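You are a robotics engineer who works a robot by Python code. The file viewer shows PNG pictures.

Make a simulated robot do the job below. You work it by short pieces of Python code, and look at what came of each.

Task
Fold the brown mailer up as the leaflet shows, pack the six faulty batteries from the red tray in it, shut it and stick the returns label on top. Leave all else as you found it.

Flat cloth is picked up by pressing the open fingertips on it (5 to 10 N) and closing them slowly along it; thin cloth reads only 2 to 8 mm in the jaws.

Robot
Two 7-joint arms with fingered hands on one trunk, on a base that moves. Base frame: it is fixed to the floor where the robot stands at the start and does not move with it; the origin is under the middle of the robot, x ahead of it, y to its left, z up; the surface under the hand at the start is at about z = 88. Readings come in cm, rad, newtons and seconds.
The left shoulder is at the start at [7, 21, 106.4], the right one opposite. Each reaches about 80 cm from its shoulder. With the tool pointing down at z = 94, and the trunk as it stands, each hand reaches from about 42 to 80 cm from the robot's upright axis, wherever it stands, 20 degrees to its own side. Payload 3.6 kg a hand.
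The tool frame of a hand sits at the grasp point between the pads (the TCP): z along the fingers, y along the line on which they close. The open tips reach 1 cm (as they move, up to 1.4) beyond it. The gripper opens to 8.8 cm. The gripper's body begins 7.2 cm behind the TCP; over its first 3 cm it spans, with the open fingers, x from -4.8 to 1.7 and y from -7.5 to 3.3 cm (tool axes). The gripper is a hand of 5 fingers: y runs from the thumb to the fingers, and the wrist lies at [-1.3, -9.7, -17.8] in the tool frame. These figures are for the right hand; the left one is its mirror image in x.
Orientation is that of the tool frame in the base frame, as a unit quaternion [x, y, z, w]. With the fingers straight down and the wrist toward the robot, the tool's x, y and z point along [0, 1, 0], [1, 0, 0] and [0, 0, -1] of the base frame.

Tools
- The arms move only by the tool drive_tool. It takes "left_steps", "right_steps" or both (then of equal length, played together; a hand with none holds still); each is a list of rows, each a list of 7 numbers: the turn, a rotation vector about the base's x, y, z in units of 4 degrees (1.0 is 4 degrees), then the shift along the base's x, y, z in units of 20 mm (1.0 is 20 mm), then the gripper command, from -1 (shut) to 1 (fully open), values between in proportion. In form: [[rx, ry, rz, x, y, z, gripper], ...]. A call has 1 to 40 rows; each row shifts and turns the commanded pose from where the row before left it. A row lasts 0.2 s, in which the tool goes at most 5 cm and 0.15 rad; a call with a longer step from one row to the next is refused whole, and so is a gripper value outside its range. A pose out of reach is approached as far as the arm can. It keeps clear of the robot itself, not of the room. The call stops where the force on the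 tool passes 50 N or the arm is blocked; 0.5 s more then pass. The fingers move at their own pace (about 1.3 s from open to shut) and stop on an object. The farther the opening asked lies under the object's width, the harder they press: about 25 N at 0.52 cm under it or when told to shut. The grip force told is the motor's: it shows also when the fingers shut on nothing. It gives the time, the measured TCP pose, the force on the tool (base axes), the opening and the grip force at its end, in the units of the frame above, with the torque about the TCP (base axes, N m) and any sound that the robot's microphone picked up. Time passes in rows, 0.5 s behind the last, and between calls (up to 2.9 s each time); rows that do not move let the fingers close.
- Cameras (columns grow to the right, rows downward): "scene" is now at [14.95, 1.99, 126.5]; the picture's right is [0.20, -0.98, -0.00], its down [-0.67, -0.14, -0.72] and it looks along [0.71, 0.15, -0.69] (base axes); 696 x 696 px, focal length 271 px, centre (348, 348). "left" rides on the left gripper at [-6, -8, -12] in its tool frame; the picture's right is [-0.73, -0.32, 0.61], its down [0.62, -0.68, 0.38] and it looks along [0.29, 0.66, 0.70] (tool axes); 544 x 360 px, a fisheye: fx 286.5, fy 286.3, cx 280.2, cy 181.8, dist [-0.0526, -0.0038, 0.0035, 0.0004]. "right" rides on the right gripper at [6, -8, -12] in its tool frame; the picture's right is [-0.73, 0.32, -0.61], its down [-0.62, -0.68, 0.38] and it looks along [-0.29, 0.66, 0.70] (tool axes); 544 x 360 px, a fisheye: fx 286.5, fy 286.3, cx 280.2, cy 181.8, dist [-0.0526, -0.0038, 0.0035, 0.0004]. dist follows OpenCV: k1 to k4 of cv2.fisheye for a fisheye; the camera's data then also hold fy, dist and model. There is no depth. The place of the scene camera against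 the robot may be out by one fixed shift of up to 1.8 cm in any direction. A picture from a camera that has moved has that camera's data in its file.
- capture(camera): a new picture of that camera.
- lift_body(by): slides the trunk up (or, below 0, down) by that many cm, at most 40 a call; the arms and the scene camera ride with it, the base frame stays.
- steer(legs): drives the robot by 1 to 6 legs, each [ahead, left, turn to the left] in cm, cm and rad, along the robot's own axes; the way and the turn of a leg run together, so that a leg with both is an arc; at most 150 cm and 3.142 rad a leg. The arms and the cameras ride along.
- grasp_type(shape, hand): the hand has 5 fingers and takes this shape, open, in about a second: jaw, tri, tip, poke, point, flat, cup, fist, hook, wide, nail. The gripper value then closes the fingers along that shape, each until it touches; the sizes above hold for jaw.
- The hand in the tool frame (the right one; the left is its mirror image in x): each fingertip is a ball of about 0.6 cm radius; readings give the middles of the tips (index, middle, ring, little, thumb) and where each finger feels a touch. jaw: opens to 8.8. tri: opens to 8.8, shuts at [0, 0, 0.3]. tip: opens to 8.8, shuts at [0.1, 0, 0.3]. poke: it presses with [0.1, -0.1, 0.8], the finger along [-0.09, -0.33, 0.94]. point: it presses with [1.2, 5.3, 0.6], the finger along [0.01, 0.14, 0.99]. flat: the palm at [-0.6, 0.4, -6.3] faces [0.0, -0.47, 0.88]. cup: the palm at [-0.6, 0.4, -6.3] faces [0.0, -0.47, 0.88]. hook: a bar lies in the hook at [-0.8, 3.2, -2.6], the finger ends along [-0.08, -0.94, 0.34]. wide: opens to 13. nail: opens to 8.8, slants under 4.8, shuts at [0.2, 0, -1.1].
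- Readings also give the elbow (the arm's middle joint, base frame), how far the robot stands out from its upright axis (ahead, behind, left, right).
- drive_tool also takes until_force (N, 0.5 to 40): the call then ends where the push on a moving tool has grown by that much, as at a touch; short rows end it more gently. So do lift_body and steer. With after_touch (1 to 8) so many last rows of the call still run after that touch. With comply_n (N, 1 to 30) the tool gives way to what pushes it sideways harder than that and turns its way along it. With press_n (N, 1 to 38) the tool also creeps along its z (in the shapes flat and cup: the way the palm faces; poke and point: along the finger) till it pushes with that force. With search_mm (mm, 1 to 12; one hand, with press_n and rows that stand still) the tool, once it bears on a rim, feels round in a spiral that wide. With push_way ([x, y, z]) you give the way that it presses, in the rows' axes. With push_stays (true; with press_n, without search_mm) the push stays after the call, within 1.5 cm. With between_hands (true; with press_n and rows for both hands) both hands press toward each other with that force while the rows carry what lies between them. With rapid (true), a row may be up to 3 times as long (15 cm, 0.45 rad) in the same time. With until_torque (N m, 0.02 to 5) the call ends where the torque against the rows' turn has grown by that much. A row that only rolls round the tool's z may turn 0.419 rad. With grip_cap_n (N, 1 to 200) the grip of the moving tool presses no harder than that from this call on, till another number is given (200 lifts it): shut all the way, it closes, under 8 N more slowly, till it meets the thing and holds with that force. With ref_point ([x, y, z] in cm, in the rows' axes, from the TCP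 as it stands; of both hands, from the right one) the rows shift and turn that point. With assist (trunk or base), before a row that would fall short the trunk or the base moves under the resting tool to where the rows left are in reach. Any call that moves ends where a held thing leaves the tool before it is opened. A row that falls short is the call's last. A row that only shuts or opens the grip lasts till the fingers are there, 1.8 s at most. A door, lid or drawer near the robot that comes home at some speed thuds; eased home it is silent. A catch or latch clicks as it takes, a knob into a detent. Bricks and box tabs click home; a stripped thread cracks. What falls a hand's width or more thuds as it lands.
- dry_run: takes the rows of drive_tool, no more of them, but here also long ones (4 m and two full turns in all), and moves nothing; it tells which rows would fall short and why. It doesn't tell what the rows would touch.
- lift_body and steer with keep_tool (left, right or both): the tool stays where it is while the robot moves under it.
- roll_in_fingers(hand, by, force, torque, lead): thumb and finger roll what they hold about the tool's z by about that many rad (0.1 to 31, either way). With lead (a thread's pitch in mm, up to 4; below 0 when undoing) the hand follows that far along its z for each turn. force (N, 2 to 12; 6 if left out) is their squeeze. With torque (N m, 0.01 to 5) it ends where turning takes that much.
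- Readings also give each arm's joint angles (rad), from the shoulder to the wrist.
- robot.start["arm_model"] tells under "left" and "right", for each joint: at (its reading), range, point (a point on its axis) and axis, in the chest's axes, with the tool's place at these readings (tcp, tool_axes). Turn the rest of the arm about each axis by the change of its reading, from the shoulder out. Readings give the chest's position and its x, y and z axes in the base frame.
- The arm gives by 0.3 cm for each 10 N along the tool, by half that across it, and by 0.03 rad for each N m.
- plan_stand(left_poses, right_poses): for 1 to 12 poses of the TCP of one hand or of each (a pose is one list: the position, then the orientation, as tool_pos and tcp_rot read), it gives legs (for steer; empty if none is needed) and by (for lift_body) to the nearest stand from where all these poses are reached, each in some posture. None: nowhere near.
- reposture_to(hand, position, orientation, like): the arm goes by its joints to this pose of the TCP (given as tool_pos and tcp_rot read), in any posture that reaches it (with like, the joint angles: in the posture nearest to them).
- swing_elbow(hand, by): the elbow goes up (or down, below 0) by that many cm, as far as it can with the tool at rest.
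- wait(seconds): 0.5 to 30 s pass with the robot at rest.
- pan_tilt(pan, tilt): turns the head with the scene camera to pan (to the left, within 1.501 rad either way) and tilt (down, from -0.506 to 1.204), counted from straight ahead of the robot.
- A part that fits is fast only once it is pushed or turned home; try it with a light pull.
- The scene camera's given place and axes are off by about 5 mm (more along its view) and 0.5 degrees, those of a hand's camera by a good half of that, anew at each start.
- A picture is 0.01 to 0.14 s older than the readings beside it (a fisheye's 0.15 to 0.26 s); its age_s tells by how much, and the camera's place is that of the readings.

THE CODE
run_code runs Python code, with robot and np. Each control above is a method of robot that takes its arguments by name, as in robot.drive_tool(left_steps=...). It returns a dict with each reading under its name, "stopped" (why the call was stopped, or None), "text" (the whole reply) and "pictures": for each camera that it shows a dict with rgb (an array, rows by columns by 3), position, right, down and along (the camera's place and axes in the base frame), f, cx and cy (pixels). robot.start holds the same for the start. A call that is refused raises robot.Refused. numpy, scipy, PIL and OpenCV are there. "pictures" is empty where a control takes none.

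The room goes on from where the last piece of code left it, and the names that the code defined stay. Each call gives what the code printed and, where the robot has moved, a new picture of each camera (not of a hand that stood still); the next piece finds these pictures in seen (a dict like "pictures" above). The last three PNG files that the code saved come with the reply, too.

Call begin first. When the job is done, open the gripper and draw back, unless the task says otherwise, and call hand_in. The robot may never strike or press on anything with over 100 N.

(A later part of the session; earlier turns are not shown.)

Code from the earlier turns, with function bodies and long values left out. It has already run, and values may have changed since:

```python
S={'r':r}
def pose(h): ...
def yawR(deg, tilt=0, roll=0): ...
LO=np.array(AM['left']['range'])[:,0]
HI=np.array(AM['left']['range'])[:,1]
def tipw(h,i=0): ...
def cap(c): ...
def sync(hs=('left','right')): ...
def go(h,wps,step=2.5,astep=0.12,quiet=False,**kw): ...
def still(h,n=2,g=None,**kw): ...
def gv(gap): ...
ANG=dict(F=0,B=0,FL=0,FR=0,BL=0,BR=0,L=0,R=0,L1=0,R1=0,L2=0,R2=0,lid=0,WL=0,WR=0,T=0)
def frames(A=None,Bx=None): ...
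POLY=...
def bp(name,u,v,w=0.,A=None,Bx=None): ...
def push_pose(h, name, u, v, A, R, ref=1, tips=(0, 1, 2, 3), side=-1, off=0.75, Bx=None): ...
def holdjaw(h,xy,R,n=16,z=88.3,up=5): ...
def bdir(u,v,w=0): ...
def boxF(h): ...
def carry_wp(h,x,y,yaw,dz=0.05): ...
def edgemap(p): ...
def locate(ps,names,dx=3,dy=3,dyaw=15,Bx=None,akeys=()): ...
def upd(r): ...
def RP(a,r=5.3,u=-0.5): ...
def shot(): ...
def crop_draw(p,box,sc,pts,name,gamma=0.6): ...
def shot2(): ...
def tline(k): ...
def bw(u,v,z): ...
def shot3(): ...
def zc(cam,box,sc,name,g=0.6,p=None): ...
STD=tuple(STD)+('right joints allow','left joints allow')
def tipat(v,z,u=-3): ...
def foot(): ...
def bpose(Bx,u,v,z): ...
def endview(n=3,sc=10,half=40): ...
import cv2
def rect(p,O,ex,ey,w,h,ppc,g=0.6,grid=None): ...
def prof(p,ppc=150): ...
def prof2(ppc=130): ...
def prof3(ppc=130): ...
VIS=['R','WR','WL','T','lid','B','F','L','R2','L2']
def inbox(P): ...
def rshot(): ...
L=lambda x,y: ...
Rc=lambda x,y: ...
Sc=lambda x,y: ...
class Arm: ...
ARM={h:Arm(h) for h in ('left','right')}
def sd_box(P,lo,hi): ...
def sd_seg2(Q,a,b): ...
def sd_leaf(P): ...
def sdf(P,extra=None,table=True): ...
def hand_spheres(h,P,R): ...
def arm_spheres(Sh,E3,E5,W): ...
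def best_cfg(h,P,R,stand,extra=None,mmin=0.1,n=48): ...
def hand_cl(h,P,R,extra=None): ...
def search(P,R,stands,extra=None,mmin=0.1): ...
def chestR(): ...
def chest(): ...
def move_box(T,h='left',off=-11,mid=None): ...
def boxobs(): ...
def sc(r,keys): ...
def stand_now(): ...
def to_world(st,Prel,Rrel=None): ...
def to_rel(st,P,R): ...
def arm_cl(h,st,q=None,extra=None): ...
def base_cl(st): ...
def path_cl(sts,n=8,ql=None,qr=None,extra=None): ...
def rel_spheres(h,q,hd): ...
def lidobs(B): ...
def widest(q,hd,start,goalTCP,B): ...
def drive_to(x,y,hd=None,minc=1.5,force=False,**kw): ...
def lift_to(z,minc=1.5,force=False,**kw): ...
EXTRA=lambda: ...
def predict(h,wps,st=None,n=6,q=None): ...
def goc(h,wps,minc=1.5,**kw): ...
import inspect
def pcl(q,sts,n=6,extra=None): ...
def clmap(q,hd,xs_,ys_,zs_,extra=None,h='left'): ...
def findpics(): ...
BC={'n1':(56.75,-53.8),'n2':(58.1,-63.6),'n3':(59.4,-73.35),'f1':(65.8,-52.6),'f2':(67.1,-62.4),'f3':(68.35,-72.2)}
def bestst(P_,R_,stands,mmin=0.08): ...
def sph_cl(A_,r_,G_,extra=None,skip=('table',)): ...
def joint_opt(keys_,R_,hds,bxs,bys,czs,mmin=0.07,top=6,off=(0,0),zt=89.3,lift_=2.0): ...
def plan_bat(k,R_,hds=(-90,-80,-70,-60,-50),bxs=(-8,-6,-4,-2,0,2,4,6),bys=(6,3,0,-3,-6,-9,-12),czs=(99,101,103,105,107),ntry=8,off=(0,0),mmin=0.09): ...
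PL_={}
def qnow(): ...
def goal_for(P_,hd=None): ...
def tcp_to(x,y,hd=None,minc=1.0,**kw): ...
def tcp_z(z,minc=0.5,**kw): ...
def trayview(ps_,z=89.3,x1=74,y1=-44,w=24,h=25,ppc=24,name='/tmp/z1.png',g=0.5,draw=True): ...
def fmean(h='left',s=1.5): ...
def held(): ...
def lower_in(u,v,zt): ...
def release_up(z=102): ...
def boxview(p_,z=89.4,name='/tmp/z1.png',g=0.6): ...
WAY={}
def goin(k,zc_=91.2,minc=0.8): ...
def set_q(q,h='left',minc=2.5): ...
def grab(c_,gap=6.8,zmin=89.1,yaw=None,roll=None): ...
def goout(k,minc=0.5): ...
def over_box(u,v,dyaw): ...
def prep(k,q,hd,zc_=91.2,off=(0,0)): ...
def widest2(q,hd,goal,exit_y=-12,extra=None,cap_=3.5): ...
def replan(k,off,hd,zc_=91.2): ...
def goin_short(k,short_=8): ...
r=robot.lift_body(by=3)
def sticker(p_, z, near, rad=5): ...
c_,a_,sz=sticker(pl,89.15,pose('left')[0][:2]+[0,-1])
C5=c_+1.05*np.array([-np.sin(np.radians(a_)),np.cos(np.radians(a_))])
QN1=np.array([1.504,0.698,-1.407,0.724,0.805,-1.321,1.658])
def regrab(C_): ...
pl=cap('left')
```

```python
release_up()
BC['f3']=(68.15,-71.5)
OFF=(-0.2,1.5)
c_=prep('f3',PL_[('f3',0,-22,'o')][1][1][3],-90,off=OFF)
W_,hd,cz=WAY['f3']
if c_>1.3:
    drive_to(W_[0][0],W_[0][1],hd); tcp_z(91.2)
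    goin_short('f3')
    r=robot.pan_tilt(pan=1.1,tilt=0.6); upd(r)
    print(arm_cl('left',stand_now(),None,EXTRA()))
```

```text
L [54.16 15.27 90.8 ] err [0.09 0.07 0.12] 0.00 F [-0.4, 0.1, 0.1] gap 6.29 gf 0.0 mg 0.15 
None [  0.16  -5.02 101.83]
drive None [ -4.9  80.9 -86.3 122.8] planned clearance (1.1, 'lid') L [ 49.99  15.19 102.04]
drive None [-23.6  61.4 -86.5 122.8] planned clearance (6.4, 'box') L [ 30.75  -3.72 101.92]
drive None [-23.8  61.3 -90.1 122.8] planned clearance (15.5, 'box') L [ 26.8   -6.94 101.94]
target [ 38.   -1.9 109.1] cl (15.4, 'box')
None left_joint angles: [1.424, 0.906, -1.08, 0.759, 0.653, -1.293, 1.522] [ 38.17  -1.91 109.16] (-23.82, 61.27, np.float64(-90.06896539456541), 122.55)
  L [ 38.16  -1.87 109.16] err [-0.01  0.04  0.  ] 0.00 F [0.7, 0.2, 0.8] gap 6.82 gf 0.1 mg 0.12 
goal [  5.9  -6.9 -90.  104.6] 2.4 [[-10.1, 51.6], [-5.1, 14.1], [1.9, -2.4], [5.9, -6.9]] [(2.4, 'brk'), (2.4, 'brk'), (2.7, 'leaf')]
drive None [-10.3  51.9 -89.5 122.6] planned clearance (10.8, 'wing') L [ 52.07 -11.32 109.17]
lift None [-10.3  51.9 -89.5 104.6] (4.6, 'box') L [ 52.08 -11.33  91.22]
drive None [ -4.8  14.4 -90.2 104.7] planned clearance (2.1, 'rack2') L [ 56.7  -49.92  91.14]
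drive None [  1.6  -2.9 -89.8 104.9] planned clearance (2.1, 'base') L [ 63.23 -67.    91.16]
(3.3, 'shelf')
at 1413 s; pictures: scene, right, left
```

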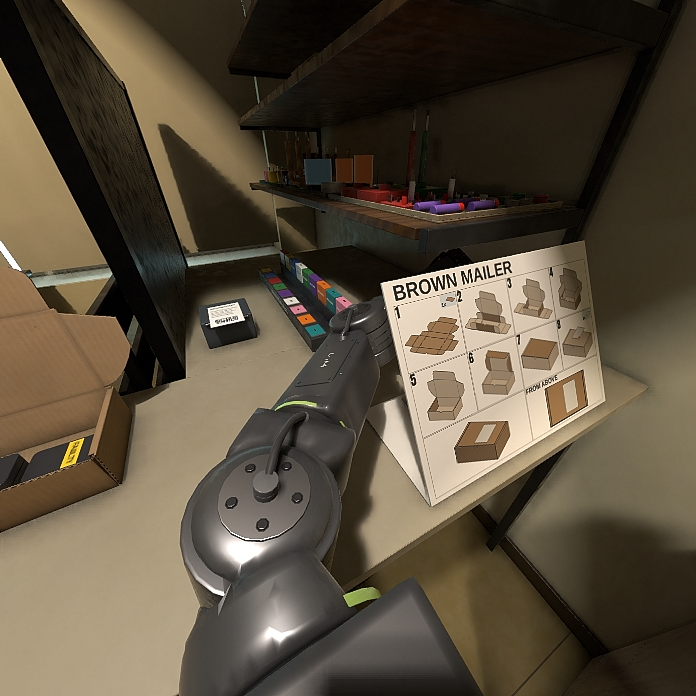

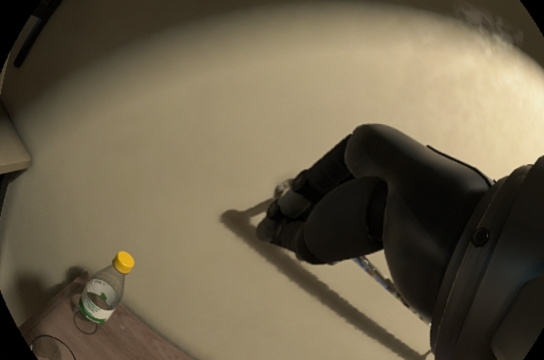

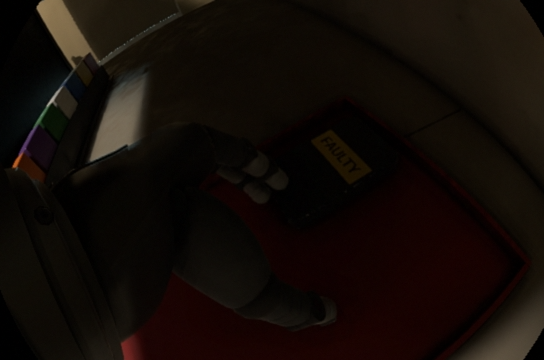

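```python
pl=cap('left'); c_,a_,sz=sticker(pl,89.6,(68.3,-72.5),rad=4); print(c_,a_,sz)
C6=c_+1.05*np.array([-np.sin(np.radians(a_)),np.cos(np.radians(a_))]); print(C6)
g_=goal_for([*C6,91.2],-90); print(np.round(g_,1),arm_cl('left',g_,None,EXTRA()),base_cl(g_),arm_cl('right',g_,None,EXTRA()))
if arm_cl('left',g_,None,EXTRA())[0]>1.5 and min(base_cl(g_))>2 and np.linalg.norm(C6-BC['f3'])<1:
    drive_to(g_[0],g_[1],-90,minc=1,until_force=6)
    pl=cap('left'); trayview([pl],z=89.55,ppc=26,x1=78,y1=-58,w=26,h=26)
    print([np.round(tipw('left',i),2) for i in (0,1,4)],arm_cl('left',stand_now(),None,EXTRA()))
```

```text
[ 68.14 -72.51] 5.640556335449219 (1.862542724609375, 5.155778884887695)
[ 68.03 -71.47]
[  6.7  -7.3 -90.  104.9] (2.6, 'leaf') (7.8, 2.8) (25.8, 'bottle')
drive None [  7.   -7.8 -90.  104.8] planned clearance (2.7, 'chest') L [ 68.43 -71.6   91.06]
[array([ 72.44, -72.53,  90.97]), array([ 72.52, -71.1 ,  90.55]), array([ 64.2 , -71.62,  90.92])] (2.3, 'leaf')
at 1415 s; pictures: scene, right, left, z1.png
```

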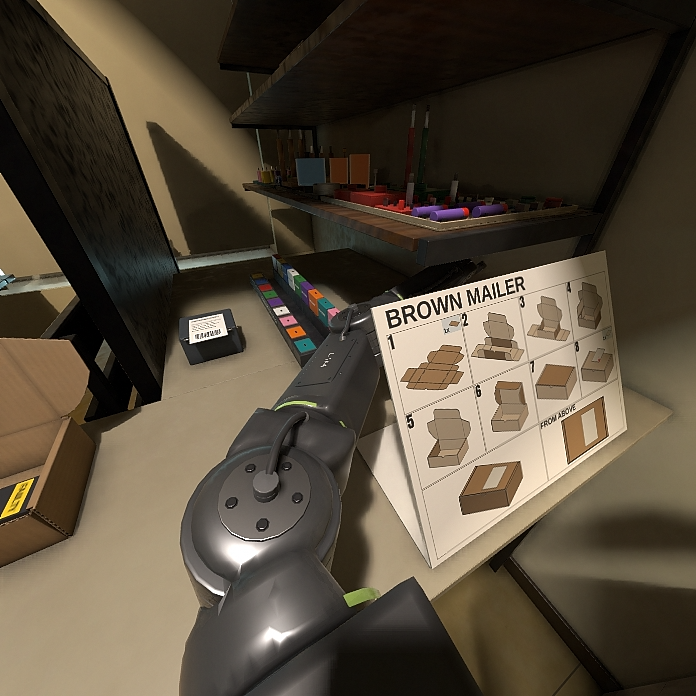

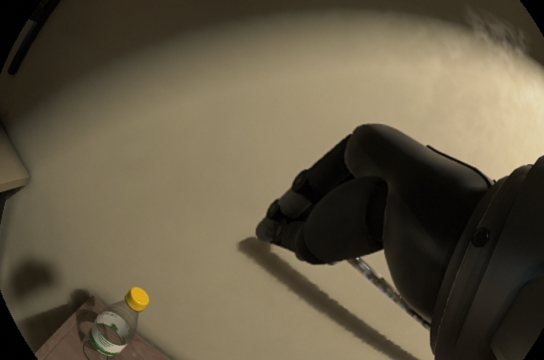

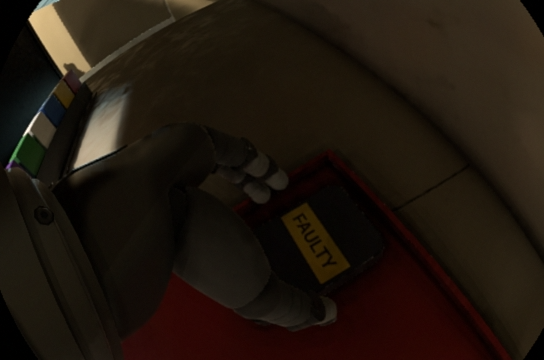

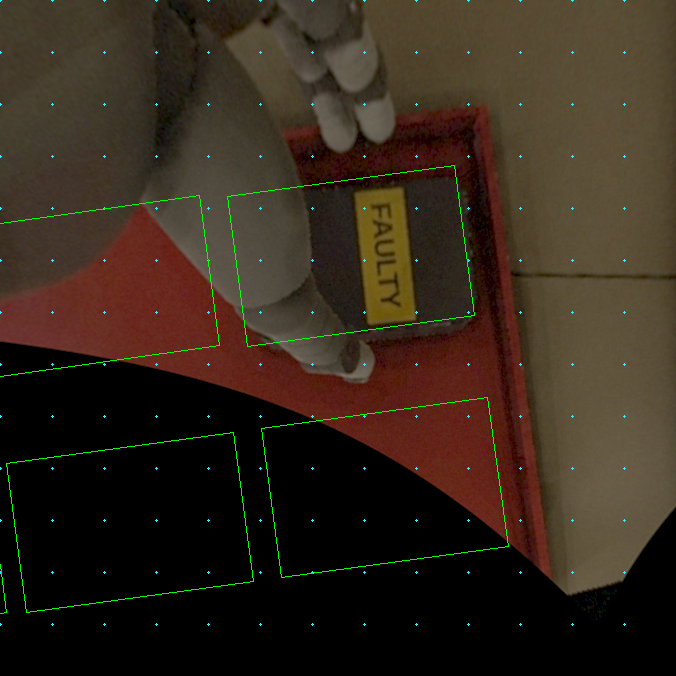

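```python
ok_=grab((68.1,-71.7))
print([l for l in S['r']['text'].splitlines() if 'touch' in l],arm_cl('left',stand_now(),None,EXTRA()))
```

```text
L [ 67.93 -71.5   91.07] err [-0.17  0.2   0.01] 0.00 F [0.2, 0.4, 0.1] gap 6.82 gf 0.1 mg 0.11 
  L [ 67.94 -71.5   91.06] err [-0.16  0.2   0.  ] 0.00 F [0.4, -0.2, 0.2] gap 6.77 gf 0.1 mg 0.11 
[array([ 71.95, -72.43,  90.97]), array([ 71.9 , -71.  ,  90.51]), array([ 63.81, -71.54,  90.9 ])]
  EXTRA {'stopped in row 8 (left hand)': "the force on the tool changed by as much as was asked; the commanded pose now lies on the row's line, as far along as the tool got"}
STOPPED: stopped in row 8 (left hand): the force on the tool changed by as much as was asked; the commanded pose now lies on the row's line, as far along as the tool got
  L [ 67.9  -71.56  89.69] err [0. 0. 0.] 0.00 F [0.3, -1.1, 3.3] gap 6.78 gf 0.0 mg 0.14 ('touch', [None, [1.1, 3.97, 0.99], None, None, None])
[ 67.9  -71.56  89.69] [array([ 71.91, -72.49,  89.62]), array([ 71.87, -71.06,  89.16]), array([ 63.77, -71.6 ,  89.5 ])]
  L [ 67.9  -71.52  89.67] err [ 0.    0.04 -0.02] 0.00 F [0.3, 0.1, 3.0] gap 4.85 gf 14.1 mg 0.13 ('touch', [[-0.77, 2.99, 0.39], [0.73, 3.06, 0.57], None, None, [-0.05, -2.69, 0.21]])
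None [ 67.94 -71.55  91.36]
(array([-0.8, -0.1, -1.3]), array([-0.05,  0.02,  0.  ])) 4.85
['left_touch: [[-0.72, 2.97, 0.5], [0.68, 2.95, 0.29], -, -, [0.06, -2.61, 0.26]]'] (2.1, 'leaf')
at 1424 s; pictures: scene, right, left, z2.png
```

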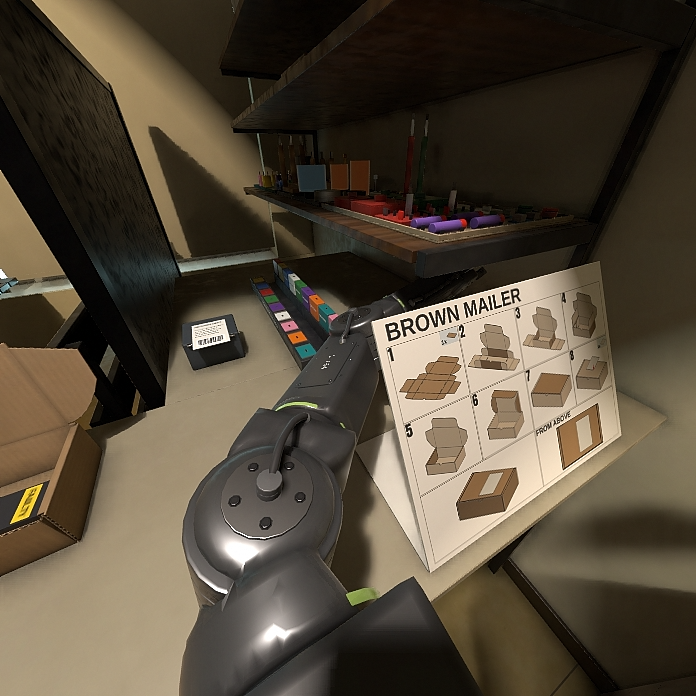

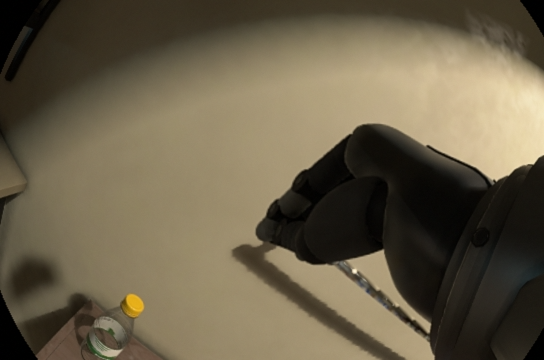

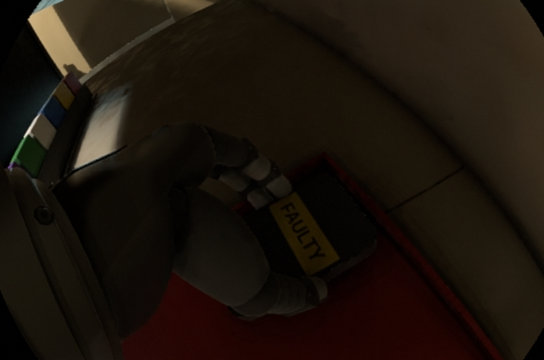

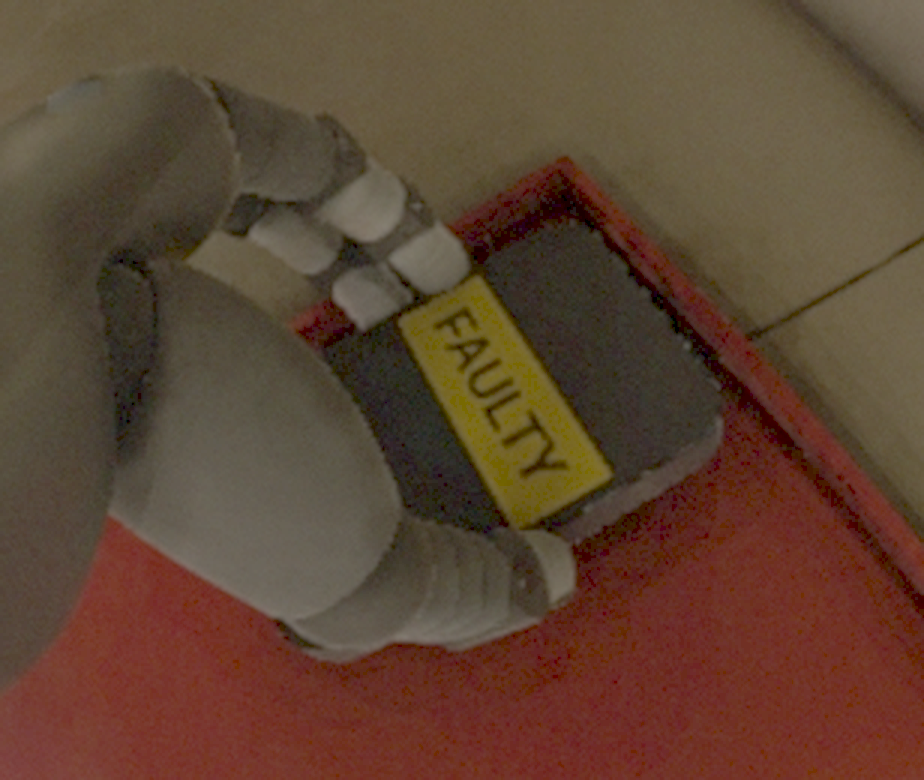

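```python
W_,hd,cz=WAY['f3']
drive_to(W_[2][0],W_[2][1],hd,minc=0.8); print(held())
drive_to(W_[1][0],W_[1][1],hd,minc=0.8); print(held())
pl=cap('left'); trayview([pl],z=89.0,ppc=16,x1=80,y1=-42,w=42,h=34,draw=False)
drive_to(W_[0][0],W_[0][1],hd,minc=0.8); print(held())
r=robot.pan_tilt(pan=0.6,tilt=0.65); upd(r)
print([l for l in S['r']['text'].splitlines() if 'touch' in l])
pl=cap('left'); zc('left',(136,100,444,360),3,'/tmp/z2.png',p=pl,g=0.6)
```

```text
drive None [  1.9  -1.7 -90.1 106.4] planned clearance (2.3, 'leaf') L [ 62.74 -66.4   91.47]
4.62
drive None [ -5.4  13.7 -90.2 106.4] planned clearance (2.0, 'brk') L [ 55.94 -50.62  91.31]
4.62
drive None [-10.2  50.8 -90.5 106.4] planned clearance (2.8, 'brk') L [ 50.83 -13.19  91.42]
4.63
['left_touch: [[-0.67, 3.07, 0.87], [0.68, 2.97, 0.28], -, -, [0.07, -2.4, 0.18]]']
at 1432 s; pictures: scene, right, left, z1.png, z2.png
```

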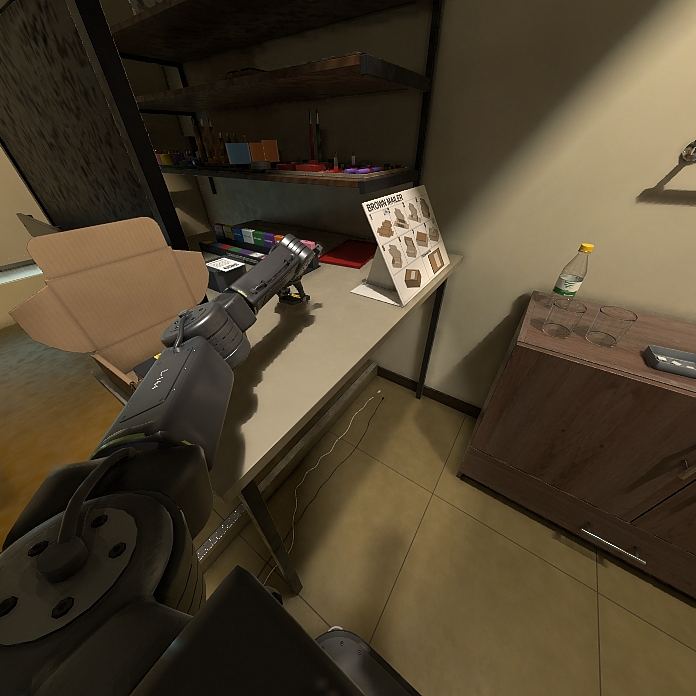

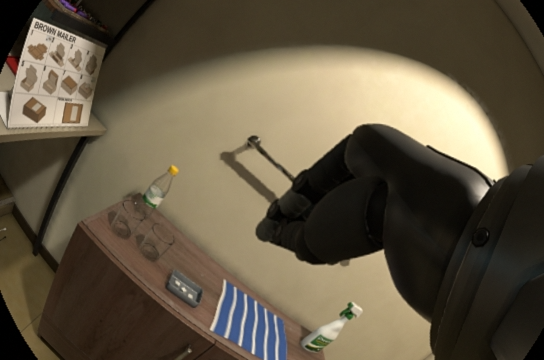

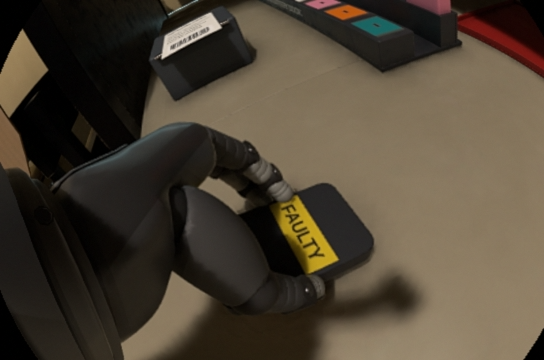

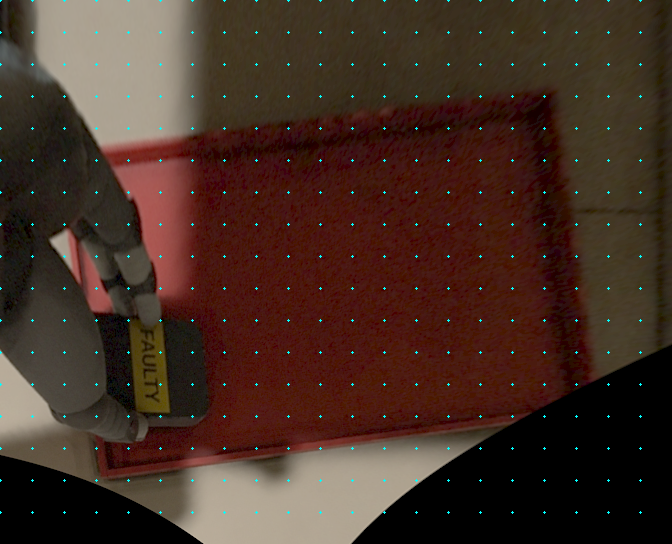

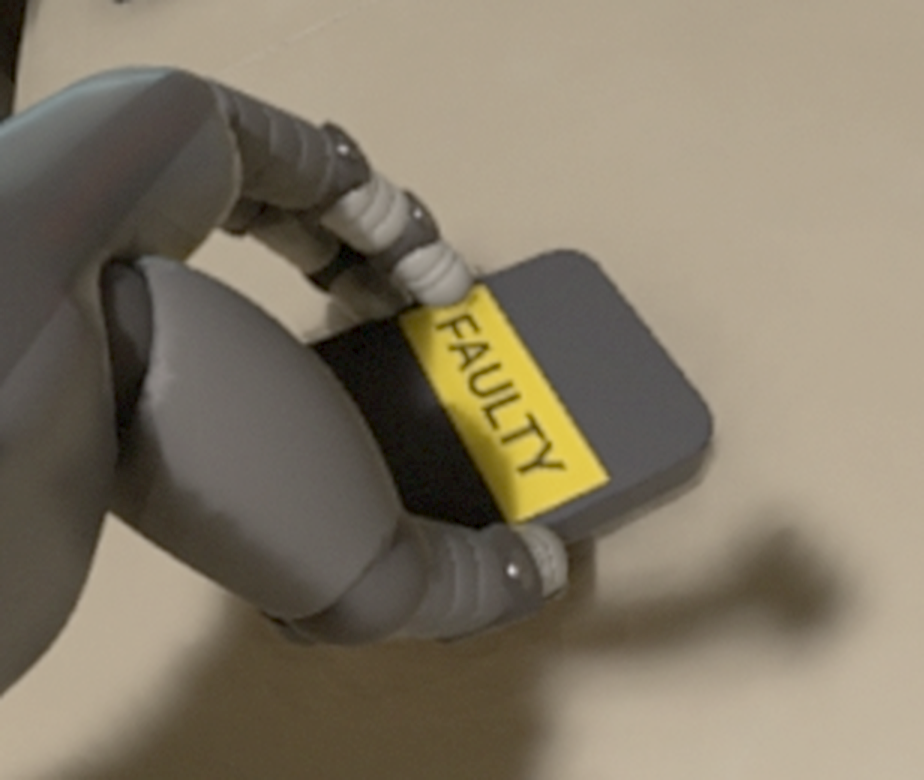

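```python
P_,R_=pose('left')
go('left',[(np.array([P_[0],P_[1],88.6]),R_,-1)],step=0.25,until_force=3.5)
still('left',5,gv(7.2))
r=robot.lift_body(by=3); upd(r); sync()
pl=cap('left'); c_,a_,sz=sticker(pl,89.15,pose('left')[0][:2]+[0,-1]); print(c_,a_,sz)
C6=c_+1.05*np.array([-np.sin(np.radians(a_)),np.cos(np.radians(a_))]); print(C6)
def regrab(C_,hd=-80):
    tcp_z(104)
    s_=stand_now(); drive_to(-18,s_[1],None)
    if abs(s_[2]-hd)>1: drive_to(-18,s_[1],hd)
    set_q(QN1); 
    tcp_to(C_[0],C_[1],None); tcp_z(91.4)
    print(np.degrees(np.arctan2(*pose('left')[1].as_matrix()[1::-1,1])))
    return grab(C_,gap=7.0,zmin=88.7)
if abs(a_-3)<8 and 4.8<sz[1]<5.6:
    ok_=regrab(C6,float(np.clip(-80+a_-5,-86,-76)))
    print([l for l in S['r']['text'].splitlines() if 'touch' in l])
```

```text
EXTRA {'stopped in row 10 (left hand)': "the force on the tool changed by as much as was asked; the commanded pose now lies on the row's line, as far along as the tool got"}
STOPPED: stopped in row 10 (left hand): the force on the tool changed by as much as was asked; the commanded pose now lies on the row's line, as far along as the tool got
  L [ 50.81 -13.2   89.75] err [0. 0. 0.] 0.00 F [-0.2, 0.7, 0.1] gap 4.69 gf 13.9 mg 0.16 ('touch', [[-0.82, 3.02, 0.82], [0.7, 2.98, 0.28], None, None, [-0.01, -2.45, 0.27]])
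  L [ 50.75 -13.31  89.79] err [-0.06 -0.11  0.04] 0.00 F [0.7, 0.0, -0.1] gap 7.29 gf 0.1 mg 0.16 
[ 51.08 -13.96] 5.194427490234375 (1.7518667221069335, 5.205804824829102)
[ 50.99 -12.92]
lift None [-10.2  50.8 -90.5 120.9] (7.8, 'box') L [ 50.78 -13.17 104.14]
drive None [-17.8  51.1 -90.6 120.9] planned clearance (12.4, 'wing') L [ 43.11 -13.22 104.02]
drive None [-17.8  50.8 -79.5 120.9] planned clearance (2.2, 'wing') L [ 53.82  -0.98 104.19]
target [ 43.7  -7.5 104.1] cl (13.5, 'wing')
None left_joint angles: [1.496, 0.733, -1.414, 0.778, 0.808, -1.325, 1.682] [ 43.73  -7.53 103.88] (-17.79, 50.83, np.float64(-79.52654196415826), 121.48)
drive None [-10.9  45.5 -79.6 121.4] planned clearance (10.5, 'base') L [ 51.12 -12.93 104.02]
lift None [-10.9  45.5 -79.6 109. ] (8.0, 'box') L [ 51.22 -12.89  91.54]
4.583813561837442
  L [ 50.85 -12.8   91.69] err [-0.14  0.12  0.15] 0.00 F [-0.9, -0.4, 0.0] gap 6.76 gf 0.2 mg 0.09 
  L [ 50.86 -12.79  91.69] err [-0.13  0.13  0.15] 0.00 F [0.2, -0.4, 0.1] gap 6.9 gf 0.0 mg 0.09 
[array([ 54.97, -13.18,  91.54]), array([ 54.89, -11.9 ,  91.16]), array([ 46.71, -13.23,  91.49])]
  EXTRA {'stopped in row 12 (left hand)': "the force on the tool changed by as much as was asked; the commanded pose now lies on the row's line, as far along as the tool got"}
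STOPPED: stopped in row 12 (left hand): the force on the tool changed by as much as was asked; the commanded pose now lies on the row's line, as far along as the tool got
  L [ 50.79 -12.88  89.28] err [0. 0. 0.] 0.00 F [-0.6, -1.2, 1.1] gap 6.89 gf 0.1 mg 0.12 ('touch', [None, [1.07, 4.27, 1.03], None, None, None])
[ 50.79 -12.88  89.28] [array([ 54.91, -13.27,  89.15]), array([ 54.82, -11.99,  88.76]), array([ 46.64, -13.32,  89.06])]
  L [ 50.79 -12.87  89.29] err [0.   0.01 0.01] 0.01 F [-0.8, 0.2, 1.5] gap 5.0 gf 13.2 mg 0.12 ('touch', [[-0.69, 2.76, 0.33], [0.69, 2.76, 0.36], None, None, [0.0, -2.78, 0.32]])
None [ 50.86 -13.    90.95]
(array([-0.2,  0.6, -1.4]), array([-0.01, -0.01,  0.  ])) 5.0
['left_touch: [[-0.73, 2.77, 0.34], [0.71, 2.78, 0.28], -, -, [-0.05, -2.82, 0.27]]']
at 1459 s; pictures: scene, right, left, z2.png
```

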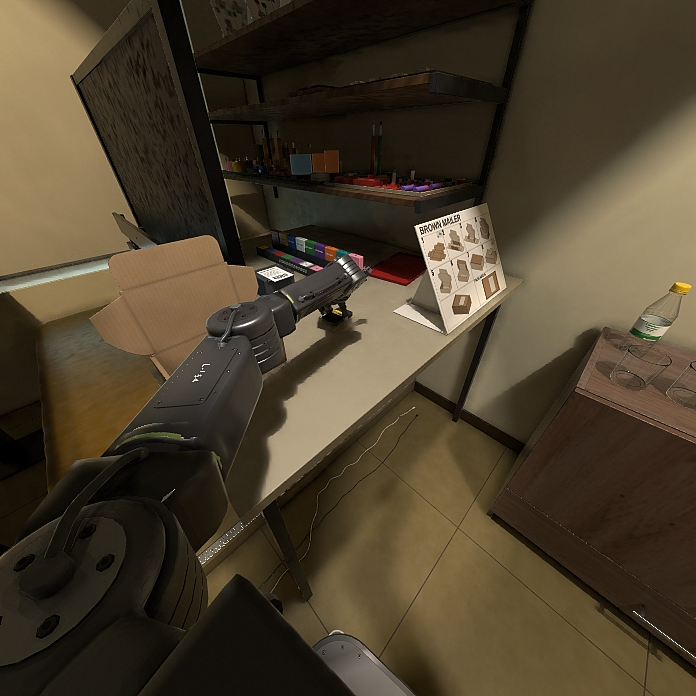

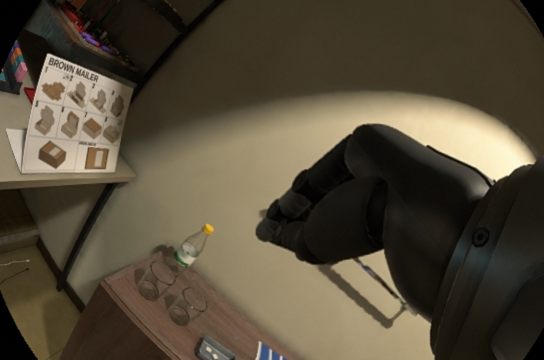

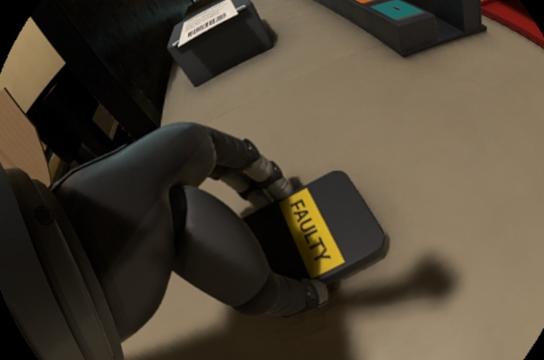

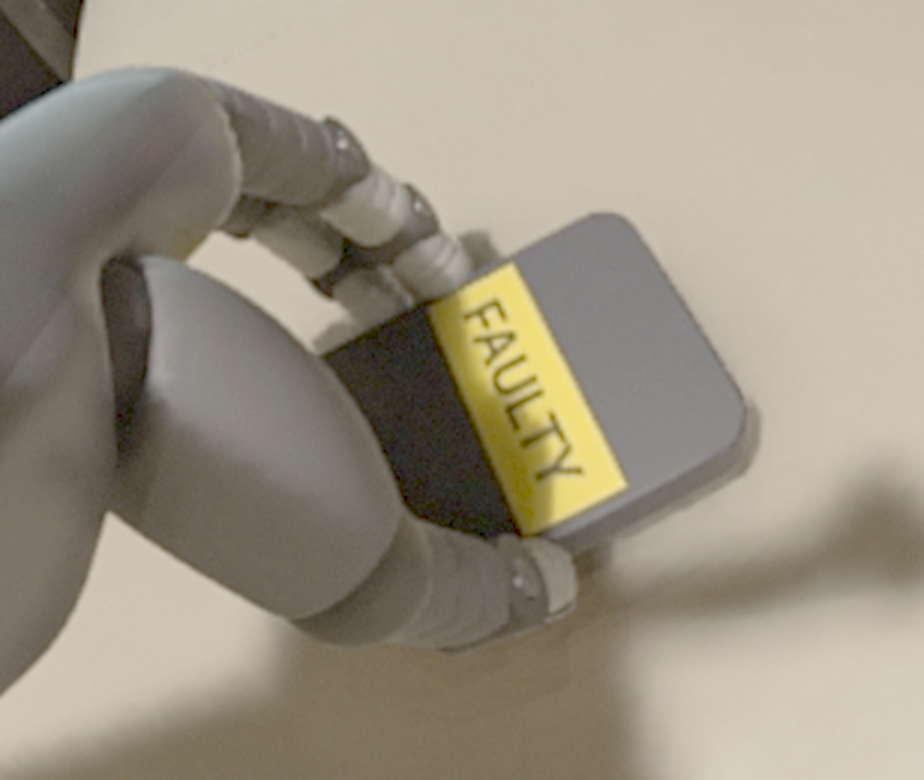

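```python
over_box(0.2,-4.8,-4.5)
lower_in(0.2,-4.75,91.85)
if abs(pose('left')[0][2]-91.85)<0.4:
    release_up(104)
    P_=pose('left')[0]; tcp_to(P_[0]-3,P_[1]+13,None,minc=0.3)
pl=cap('left'); boxview(pl,z=91.8)
```

```text
lift None [-10.9  45.5 -79.6 120.7] (9.6, 'box') L [ 50.74 -12.97 100.94]
drive None [-10.4  45.4 -84.1 120.8] planned clearance (7.5, 'leaf') L [ 45.86 -17.63 101.09]
(0.5, 'lid')
drive None [ -2.6  78.2 -84.1 120.9] planned clearance (0.5, 'lid') L [ 53.89  15.24 100.97]
4.97 [ -0.08  -5.11 100.97]
/tmp/z1.png crop (0, 0, 544, 360) scale 2
  L [ 54.01  15.45 100.99] err [-0.16 -0.15  0.02] 0.00 F [0.5, 0.4, -0.3] gap 4.97 gf 14.2 mg 0.11 ('touch', [[-0.64, 2.8, 0.35], [0.69, 2.79, 0.38], None, None, [0.02, -2.84, 0.27]])
None [ 0.23 -4.75 93.84] left_wrist_force: [-0.1, 0.2, -2.2]
  EXTRA {'stopped in row 11 (left hand)': "the force on the tool changed by as much as was asked; the commanded pose now lies on the row's line, as far along as the tool got"}
STOPPED: stopped in row 11 (left hand): the force on the tool changed by as much as was asked; the commanded pose now lies on the row's line, as far along as the tool got
  L [54.18 15.57 92.06] err [0. 0. 0.] 0.00 F [0.0, -0.8, 0.5] gap 4.78 gf 13.6 mg 0.15 ('touch', [[-0.68, 2.72, 0.26], [0.78, 2.75, 0.31], None, None, [0.04, -2.87, 0.24]])
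[ 0.21 -4.78 92.06]
  L [54.2  15.58 92.05] err [ 0.02  0.01 -0.01] 0.00 F [0.0, -0.1, 0.8] gap 6.38 gf 0.0 mg 0.15 
None [  0.29  -4.77 103.89]
drive None [ -5.5  91.2 -84.3 125.8] planned clearance (0.6, 'lid') L [ 51.28  28.51 103.8 ]
at 1486 s; pictures: scene, right, left, z1.png
```

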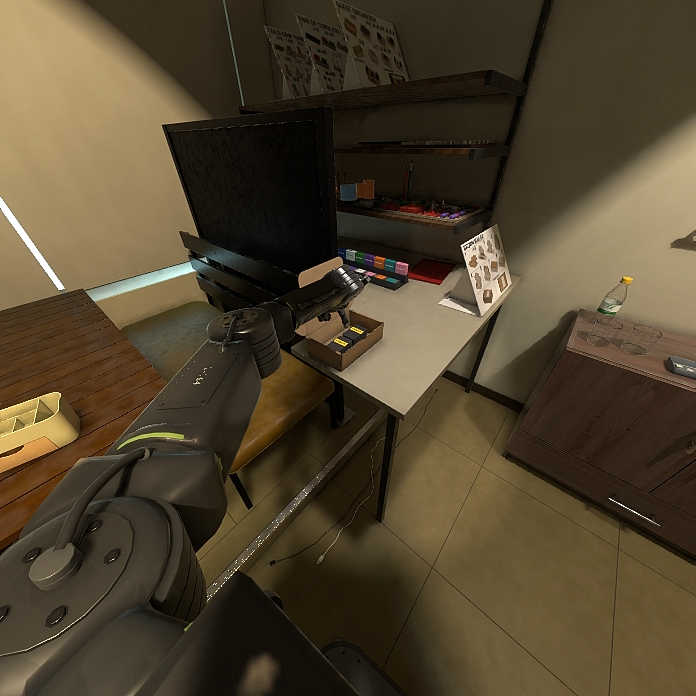

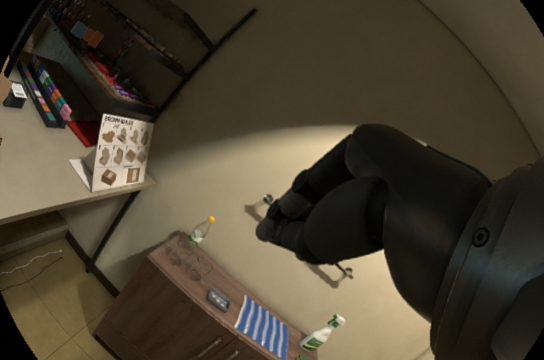

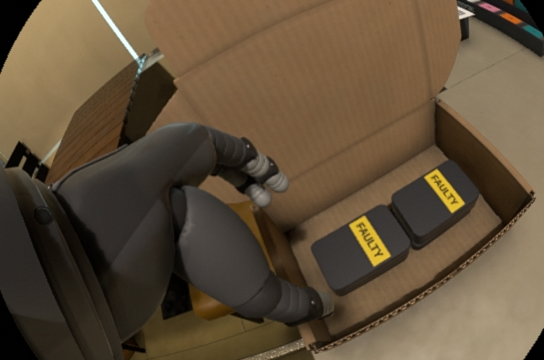

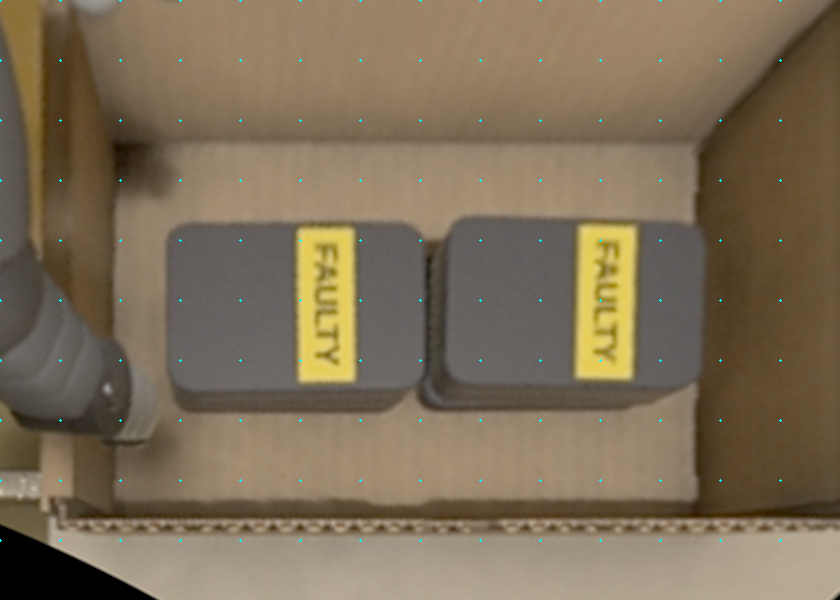

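```python
tcp_z(112)
drive_to(-26,80,None,minc=0.3)
print({k:np.round(np.array(POLY[k]),2).tolist() for k in ('lid','WR','WL','T','F','B')})
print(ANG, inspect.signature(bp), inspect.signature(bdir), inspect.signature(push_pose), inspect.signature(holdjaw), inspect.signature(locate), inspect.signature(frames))
print(np.round(bp('lid',28.975,0,0),2),np.round(bp('lid',14.475,0,0),2),np.round(bp('WR',22,-17,0),2),np.round(bp('WR',22,-17,1),2))
print(VIS, STD)
print(np.round(LO,2),np.round(HI,2))
print(tline('right_joint angles'),tline('left_joint angles'))
```

```text
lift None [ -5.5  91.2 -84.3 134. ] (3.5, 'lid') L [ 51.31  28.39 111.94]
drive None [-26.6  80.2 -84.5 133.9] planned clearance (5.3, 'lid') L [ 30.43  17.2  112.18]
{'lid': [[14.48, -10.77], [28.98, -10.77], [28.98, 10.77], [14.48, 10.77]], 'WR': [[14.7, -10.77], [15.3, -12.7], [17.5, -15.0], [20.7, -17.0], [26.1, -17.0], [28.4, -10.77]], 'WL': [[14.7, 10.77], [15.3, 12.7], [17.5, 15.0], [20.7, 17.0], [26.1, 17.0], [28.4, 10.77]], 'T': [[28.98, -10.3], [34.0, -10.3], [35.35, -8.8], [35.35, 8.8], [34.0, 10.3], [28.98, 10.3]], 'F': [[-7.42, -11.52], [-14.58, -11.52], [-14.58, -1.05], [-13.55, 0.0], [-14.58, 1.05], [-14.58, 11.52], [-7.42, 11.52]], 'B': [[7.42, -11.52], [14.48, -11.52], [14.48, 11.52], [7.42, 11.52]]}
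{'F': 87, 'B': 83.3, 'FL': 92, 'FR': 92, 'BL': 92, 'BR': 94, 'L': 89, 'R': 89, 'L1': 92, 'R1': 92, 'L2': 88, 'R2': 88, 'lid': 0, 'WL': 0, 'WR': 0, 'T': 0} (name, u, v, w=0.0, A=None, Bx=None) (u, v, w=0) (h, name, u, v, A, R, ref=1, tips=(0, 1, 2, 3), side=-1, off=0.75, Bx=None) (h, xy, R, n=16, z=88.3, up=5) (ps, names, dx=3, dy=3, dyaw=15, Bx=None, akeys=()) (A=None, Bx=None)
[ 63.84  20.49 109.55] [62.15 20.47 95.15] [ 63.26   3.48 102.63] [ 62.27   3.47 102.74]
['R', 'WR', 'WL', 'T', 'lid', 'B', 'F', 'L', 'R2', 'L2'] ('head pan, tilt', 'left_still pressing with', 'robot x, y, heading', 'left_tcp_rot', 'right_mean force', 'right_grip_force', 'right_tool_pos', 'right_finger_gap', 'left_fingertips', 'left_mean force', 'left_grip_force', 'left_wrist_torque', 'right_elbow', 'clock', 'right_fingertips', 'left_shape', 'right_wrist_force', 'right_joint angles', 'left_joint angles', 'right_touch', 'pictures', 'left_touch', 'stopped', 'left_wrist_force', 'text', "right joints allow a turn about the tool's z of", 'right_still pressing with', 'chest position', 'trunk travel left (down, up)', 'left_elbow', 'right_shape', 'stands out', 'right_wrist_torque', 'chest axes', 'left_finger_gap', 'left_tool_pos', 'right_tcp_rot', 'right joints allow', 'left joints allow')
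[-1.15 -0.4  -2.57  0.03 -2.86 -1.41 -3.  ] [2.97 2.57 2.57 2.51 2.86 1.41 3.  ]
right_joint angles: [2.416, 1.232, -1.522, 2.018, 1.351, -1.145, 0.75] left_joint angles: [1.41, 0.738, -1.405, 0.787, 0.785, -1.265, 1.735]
at 1490 s; pictures: scene, right, left
```

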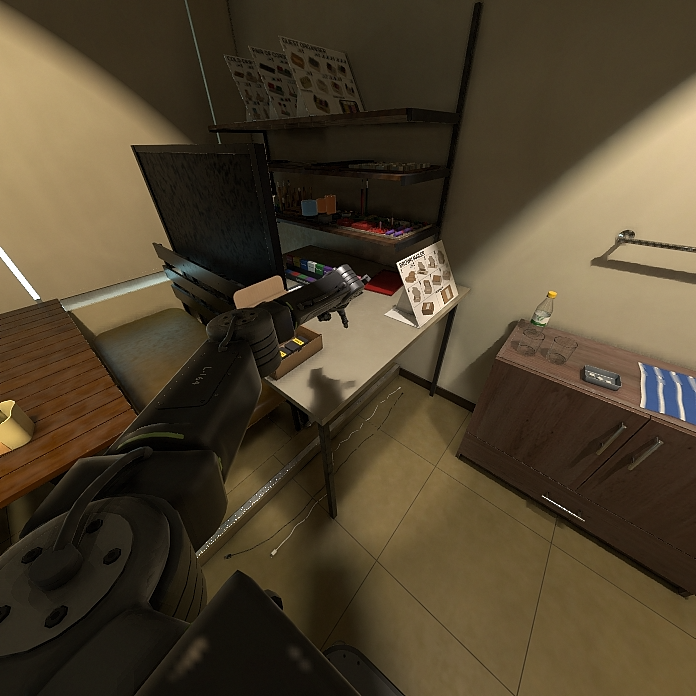

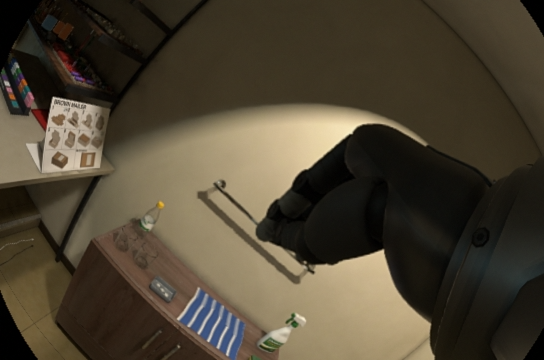

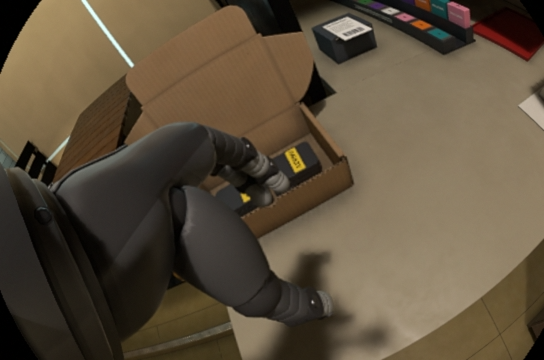

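```python
def rel_pose_to(h,Prel,Rrel,like=None):
    st_=stand_now(); P_,R_=to_world(st_,np.array(Prel,float),Rrel)
    kw={} if like is None else dict(like=[float(a) for a in like])
    r=robot.reposture_to(hand=h,position=[float(a) for a in P_],orientation=[float(a) for a in R_.as_quat()],**kw); upd(r); sync()
    print(h,r['stopped'],tline(h+'_joint angles'),np.round(pose(h)[0],1))
for h,sg in (('left',1),('right',-1)):
    o_=ARM[h].ikall(np.array([50,sg*20,-8.]),yawR(-sg*10,15,0))
    i_=np.argsort(-o_['mg'])[:4]; print(h,np.round(o_['Q'][i_],2),np.round(o_['mg'][i_],2),np.round(o_['E'][i_]))
```

```text
left [[-0.64  2.12  0.74  2.27  1.03 -0.84  1.29]
 [-0.55  2.18  0.63  2.27  1.02 -0.77  1.35]
 [-0.89  2.02  1.05  2.27  1.03 -0.98  1.18]
 [-0.75  2.06  0.88  2.27  1.03 -0.91  1.24]] [0.24 0.24 0.24 0.24] [[19. 46. 13.]
 [19. 45. 15.]
 [20. 48.  9.]
 [19. 47. 11.]]
right [[-0.47  2.25  0.52  2.27 -2.14  0.69 -1.72]
 [-0.42  2.32  0.44  2.27 -2.16  0.63 -1.65]
 [-0.63  2.12  0.73  2.27 -2.11  0.83 -1.85]
 [-0.54  2.18  0.61  2.27 -2.12  0.76 -1.79]] [0.25 0.25 0.25 0.25] [[ 18. -44.  17.]
 [ 18. -43.  19.]
 [ 19. -46.  13.]
 [ 18. -45.  15.]]
at 1490 s; pictures: none, as the robot has not moved
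```

```python
def bmg(h,st_,P_,R_,n=48):
    Pr_,Rr_=to_rel(st_,np.array(P_,float),R_); o_=ARM[h].ikall(Pr_,Rr_,n=n)
    if o_ is None: return (-1,None,None)
    Q_=o_['Q']; m_=(Q_[:,0]>0.2)&(Q_[:,2]<0.3)&(Q_[:,4]>-1.2)&(Q_[:,6]>-1.5)
    if not m_.any(): return (-1,None,None)
    i_=np.argmax(np.where(m_,o_['mg'],-9)); return (round(float(o_['mg'][i_]),2),np.round(Q_[i_],2),np.round(to_world(st_,o_['E'][i_])))
tests=[('right',(45.5,11,92.7),yawR(10,0,0)),('right',(55,2,102.5),yawR(0,0,40)),('right',(49,8,102.5),yawR(0,0,40)),
('right',(55,2,102.5),yawR(45,30,20)),('right',(49,8,102.5),yawR(45,30,20)),('right',(55,2,102.5),yawR(70,40,0)),('right',(49,8,102.5),yawR(70,40,0)),
('left',(55.5,17,115),yawR(0,0,0)),('left',(54,17,110),yawR(0,70,0))]
for bx in (-20,-14,-8):
    for cz in (108,116,124,132):
        print(bx,cz,[bmg(h,(bx,17,0,cz),P_,R_)[0] for h,P_,R_ in tests])
print(yawR(0,0,40).as_matrix().round(2)); print(yawR(70,40,0).as_matrix().round(2))
```

```text
-20 108 [0.51, 0.46, 0.7, -1, 0.65, -1, 0.48, -1, 0.52]
-20 116 [0.56, 0.55, 0.82, -1, 0.71, -1, 0.49, -1, 0.51]
-20 124 [0.63, 0.41, 0.91, -1, 0.71, -1, 0.41, -1, 0.5]
-20 132 [0.66, -1, 0.9, -1, 0.43, -1, -1, -1, 0.44]
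-14 108 [0.46, 0.71, 0.76, 0.53, 0.66, 0.32, 0.71, -1, 0.44]
-14 116 [0.51, 0.77, 0.78, 0.58, 0.72, 0.33, 0.74, 0.27, 0.51]
-14 124 [0.56, 0.87, 0.89, 0.56, 0.92, 0.18, 0.71, 0.38, 0.51]
-14 132 [0.61, 0.92, 0.99, -1, 0.87, -1, 0.62, 0.43, 0.5]
-8 108 [0.42, 0.72, 0.68, 0.7, 0.74, 0.57, 0.84, 0.24, 0.39]
-8 116 [0.46, 0.82, 0.66, 0.76, 0.83, 0.59, 0.87, 0.34, 0.47]
-8 124 [0.46, 0.87, 0.7, 0.8, 0.85, 0.56, 0.88, 0.42, 0.53]
-8 132 [0.49, 0.97, 0.82, 0.75, 1.0, 0.47, 0.82, 0.43, 0.52]
[[ 0.    1.    0.  ]
 [ 0.77  0.    0.64]
 [ 0.64  0.   -0.77]]
[[-0.94  0.26  0.22]
 [ 0.34  0.72  0.6 ]
 [ 0.    0.64 -0.77]]
at 1490 s; pictures: none, as the robot has not moved
```

```python
for h,sg in (('left',1),('right',-1)):
    Pr_=np.array([46,sg*24,-6.]); Rr_=yawR(-sg*10,15,0)
    m_,q_,e_=bmg(h,(0,0,0,0),Pr_,Rr_); print(h,m_,q_,e_)
    rel_pose_to(h,Pr_,Rr_,q_)
drive_to(-28,80,0)
drive_to(-28,25,0)
drive_to(-16,17,0)
r=robot.pan_tilt(pan=0.0,tilt=0.75); upd(r)
```

```text
left 0.14 [ 2.61  1.3  -2.36  2.37  1.17 -0.98  1.03] [14. 50.  8.]
left None left_joint angles: [2.499, 1.328, -2.224, 2.393, 1.15, -1.026, 1.028] [  1.6  36.6 128. ]
right 0.15 [ 2.64  1.29 -2.39  2.37  1.17 -0.97  1.03] [ 14. -50.   8.]
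right None right_joint angles: [2.566, 1.346, -2.267, 2.386, 1.182, -1.035, 0.995] [-46.   32.1 128. ]
drive None [-27.9  80.2   0.3 133.7] planned clearance (32.2, 'chest') L [ 18.17 103.76 127.99]
drive None [-27.7  25.2  -0.1 133.8] planned clearance (29.4, 'base') L [ 18.12  49.21 127.9 ]
drive None [-16.   16.6   0.2 133.8] planned clearance (17.5, 'base') L [ 29.68  40.56 127.97]
at 1506 s; pictures: scene, right, left
```

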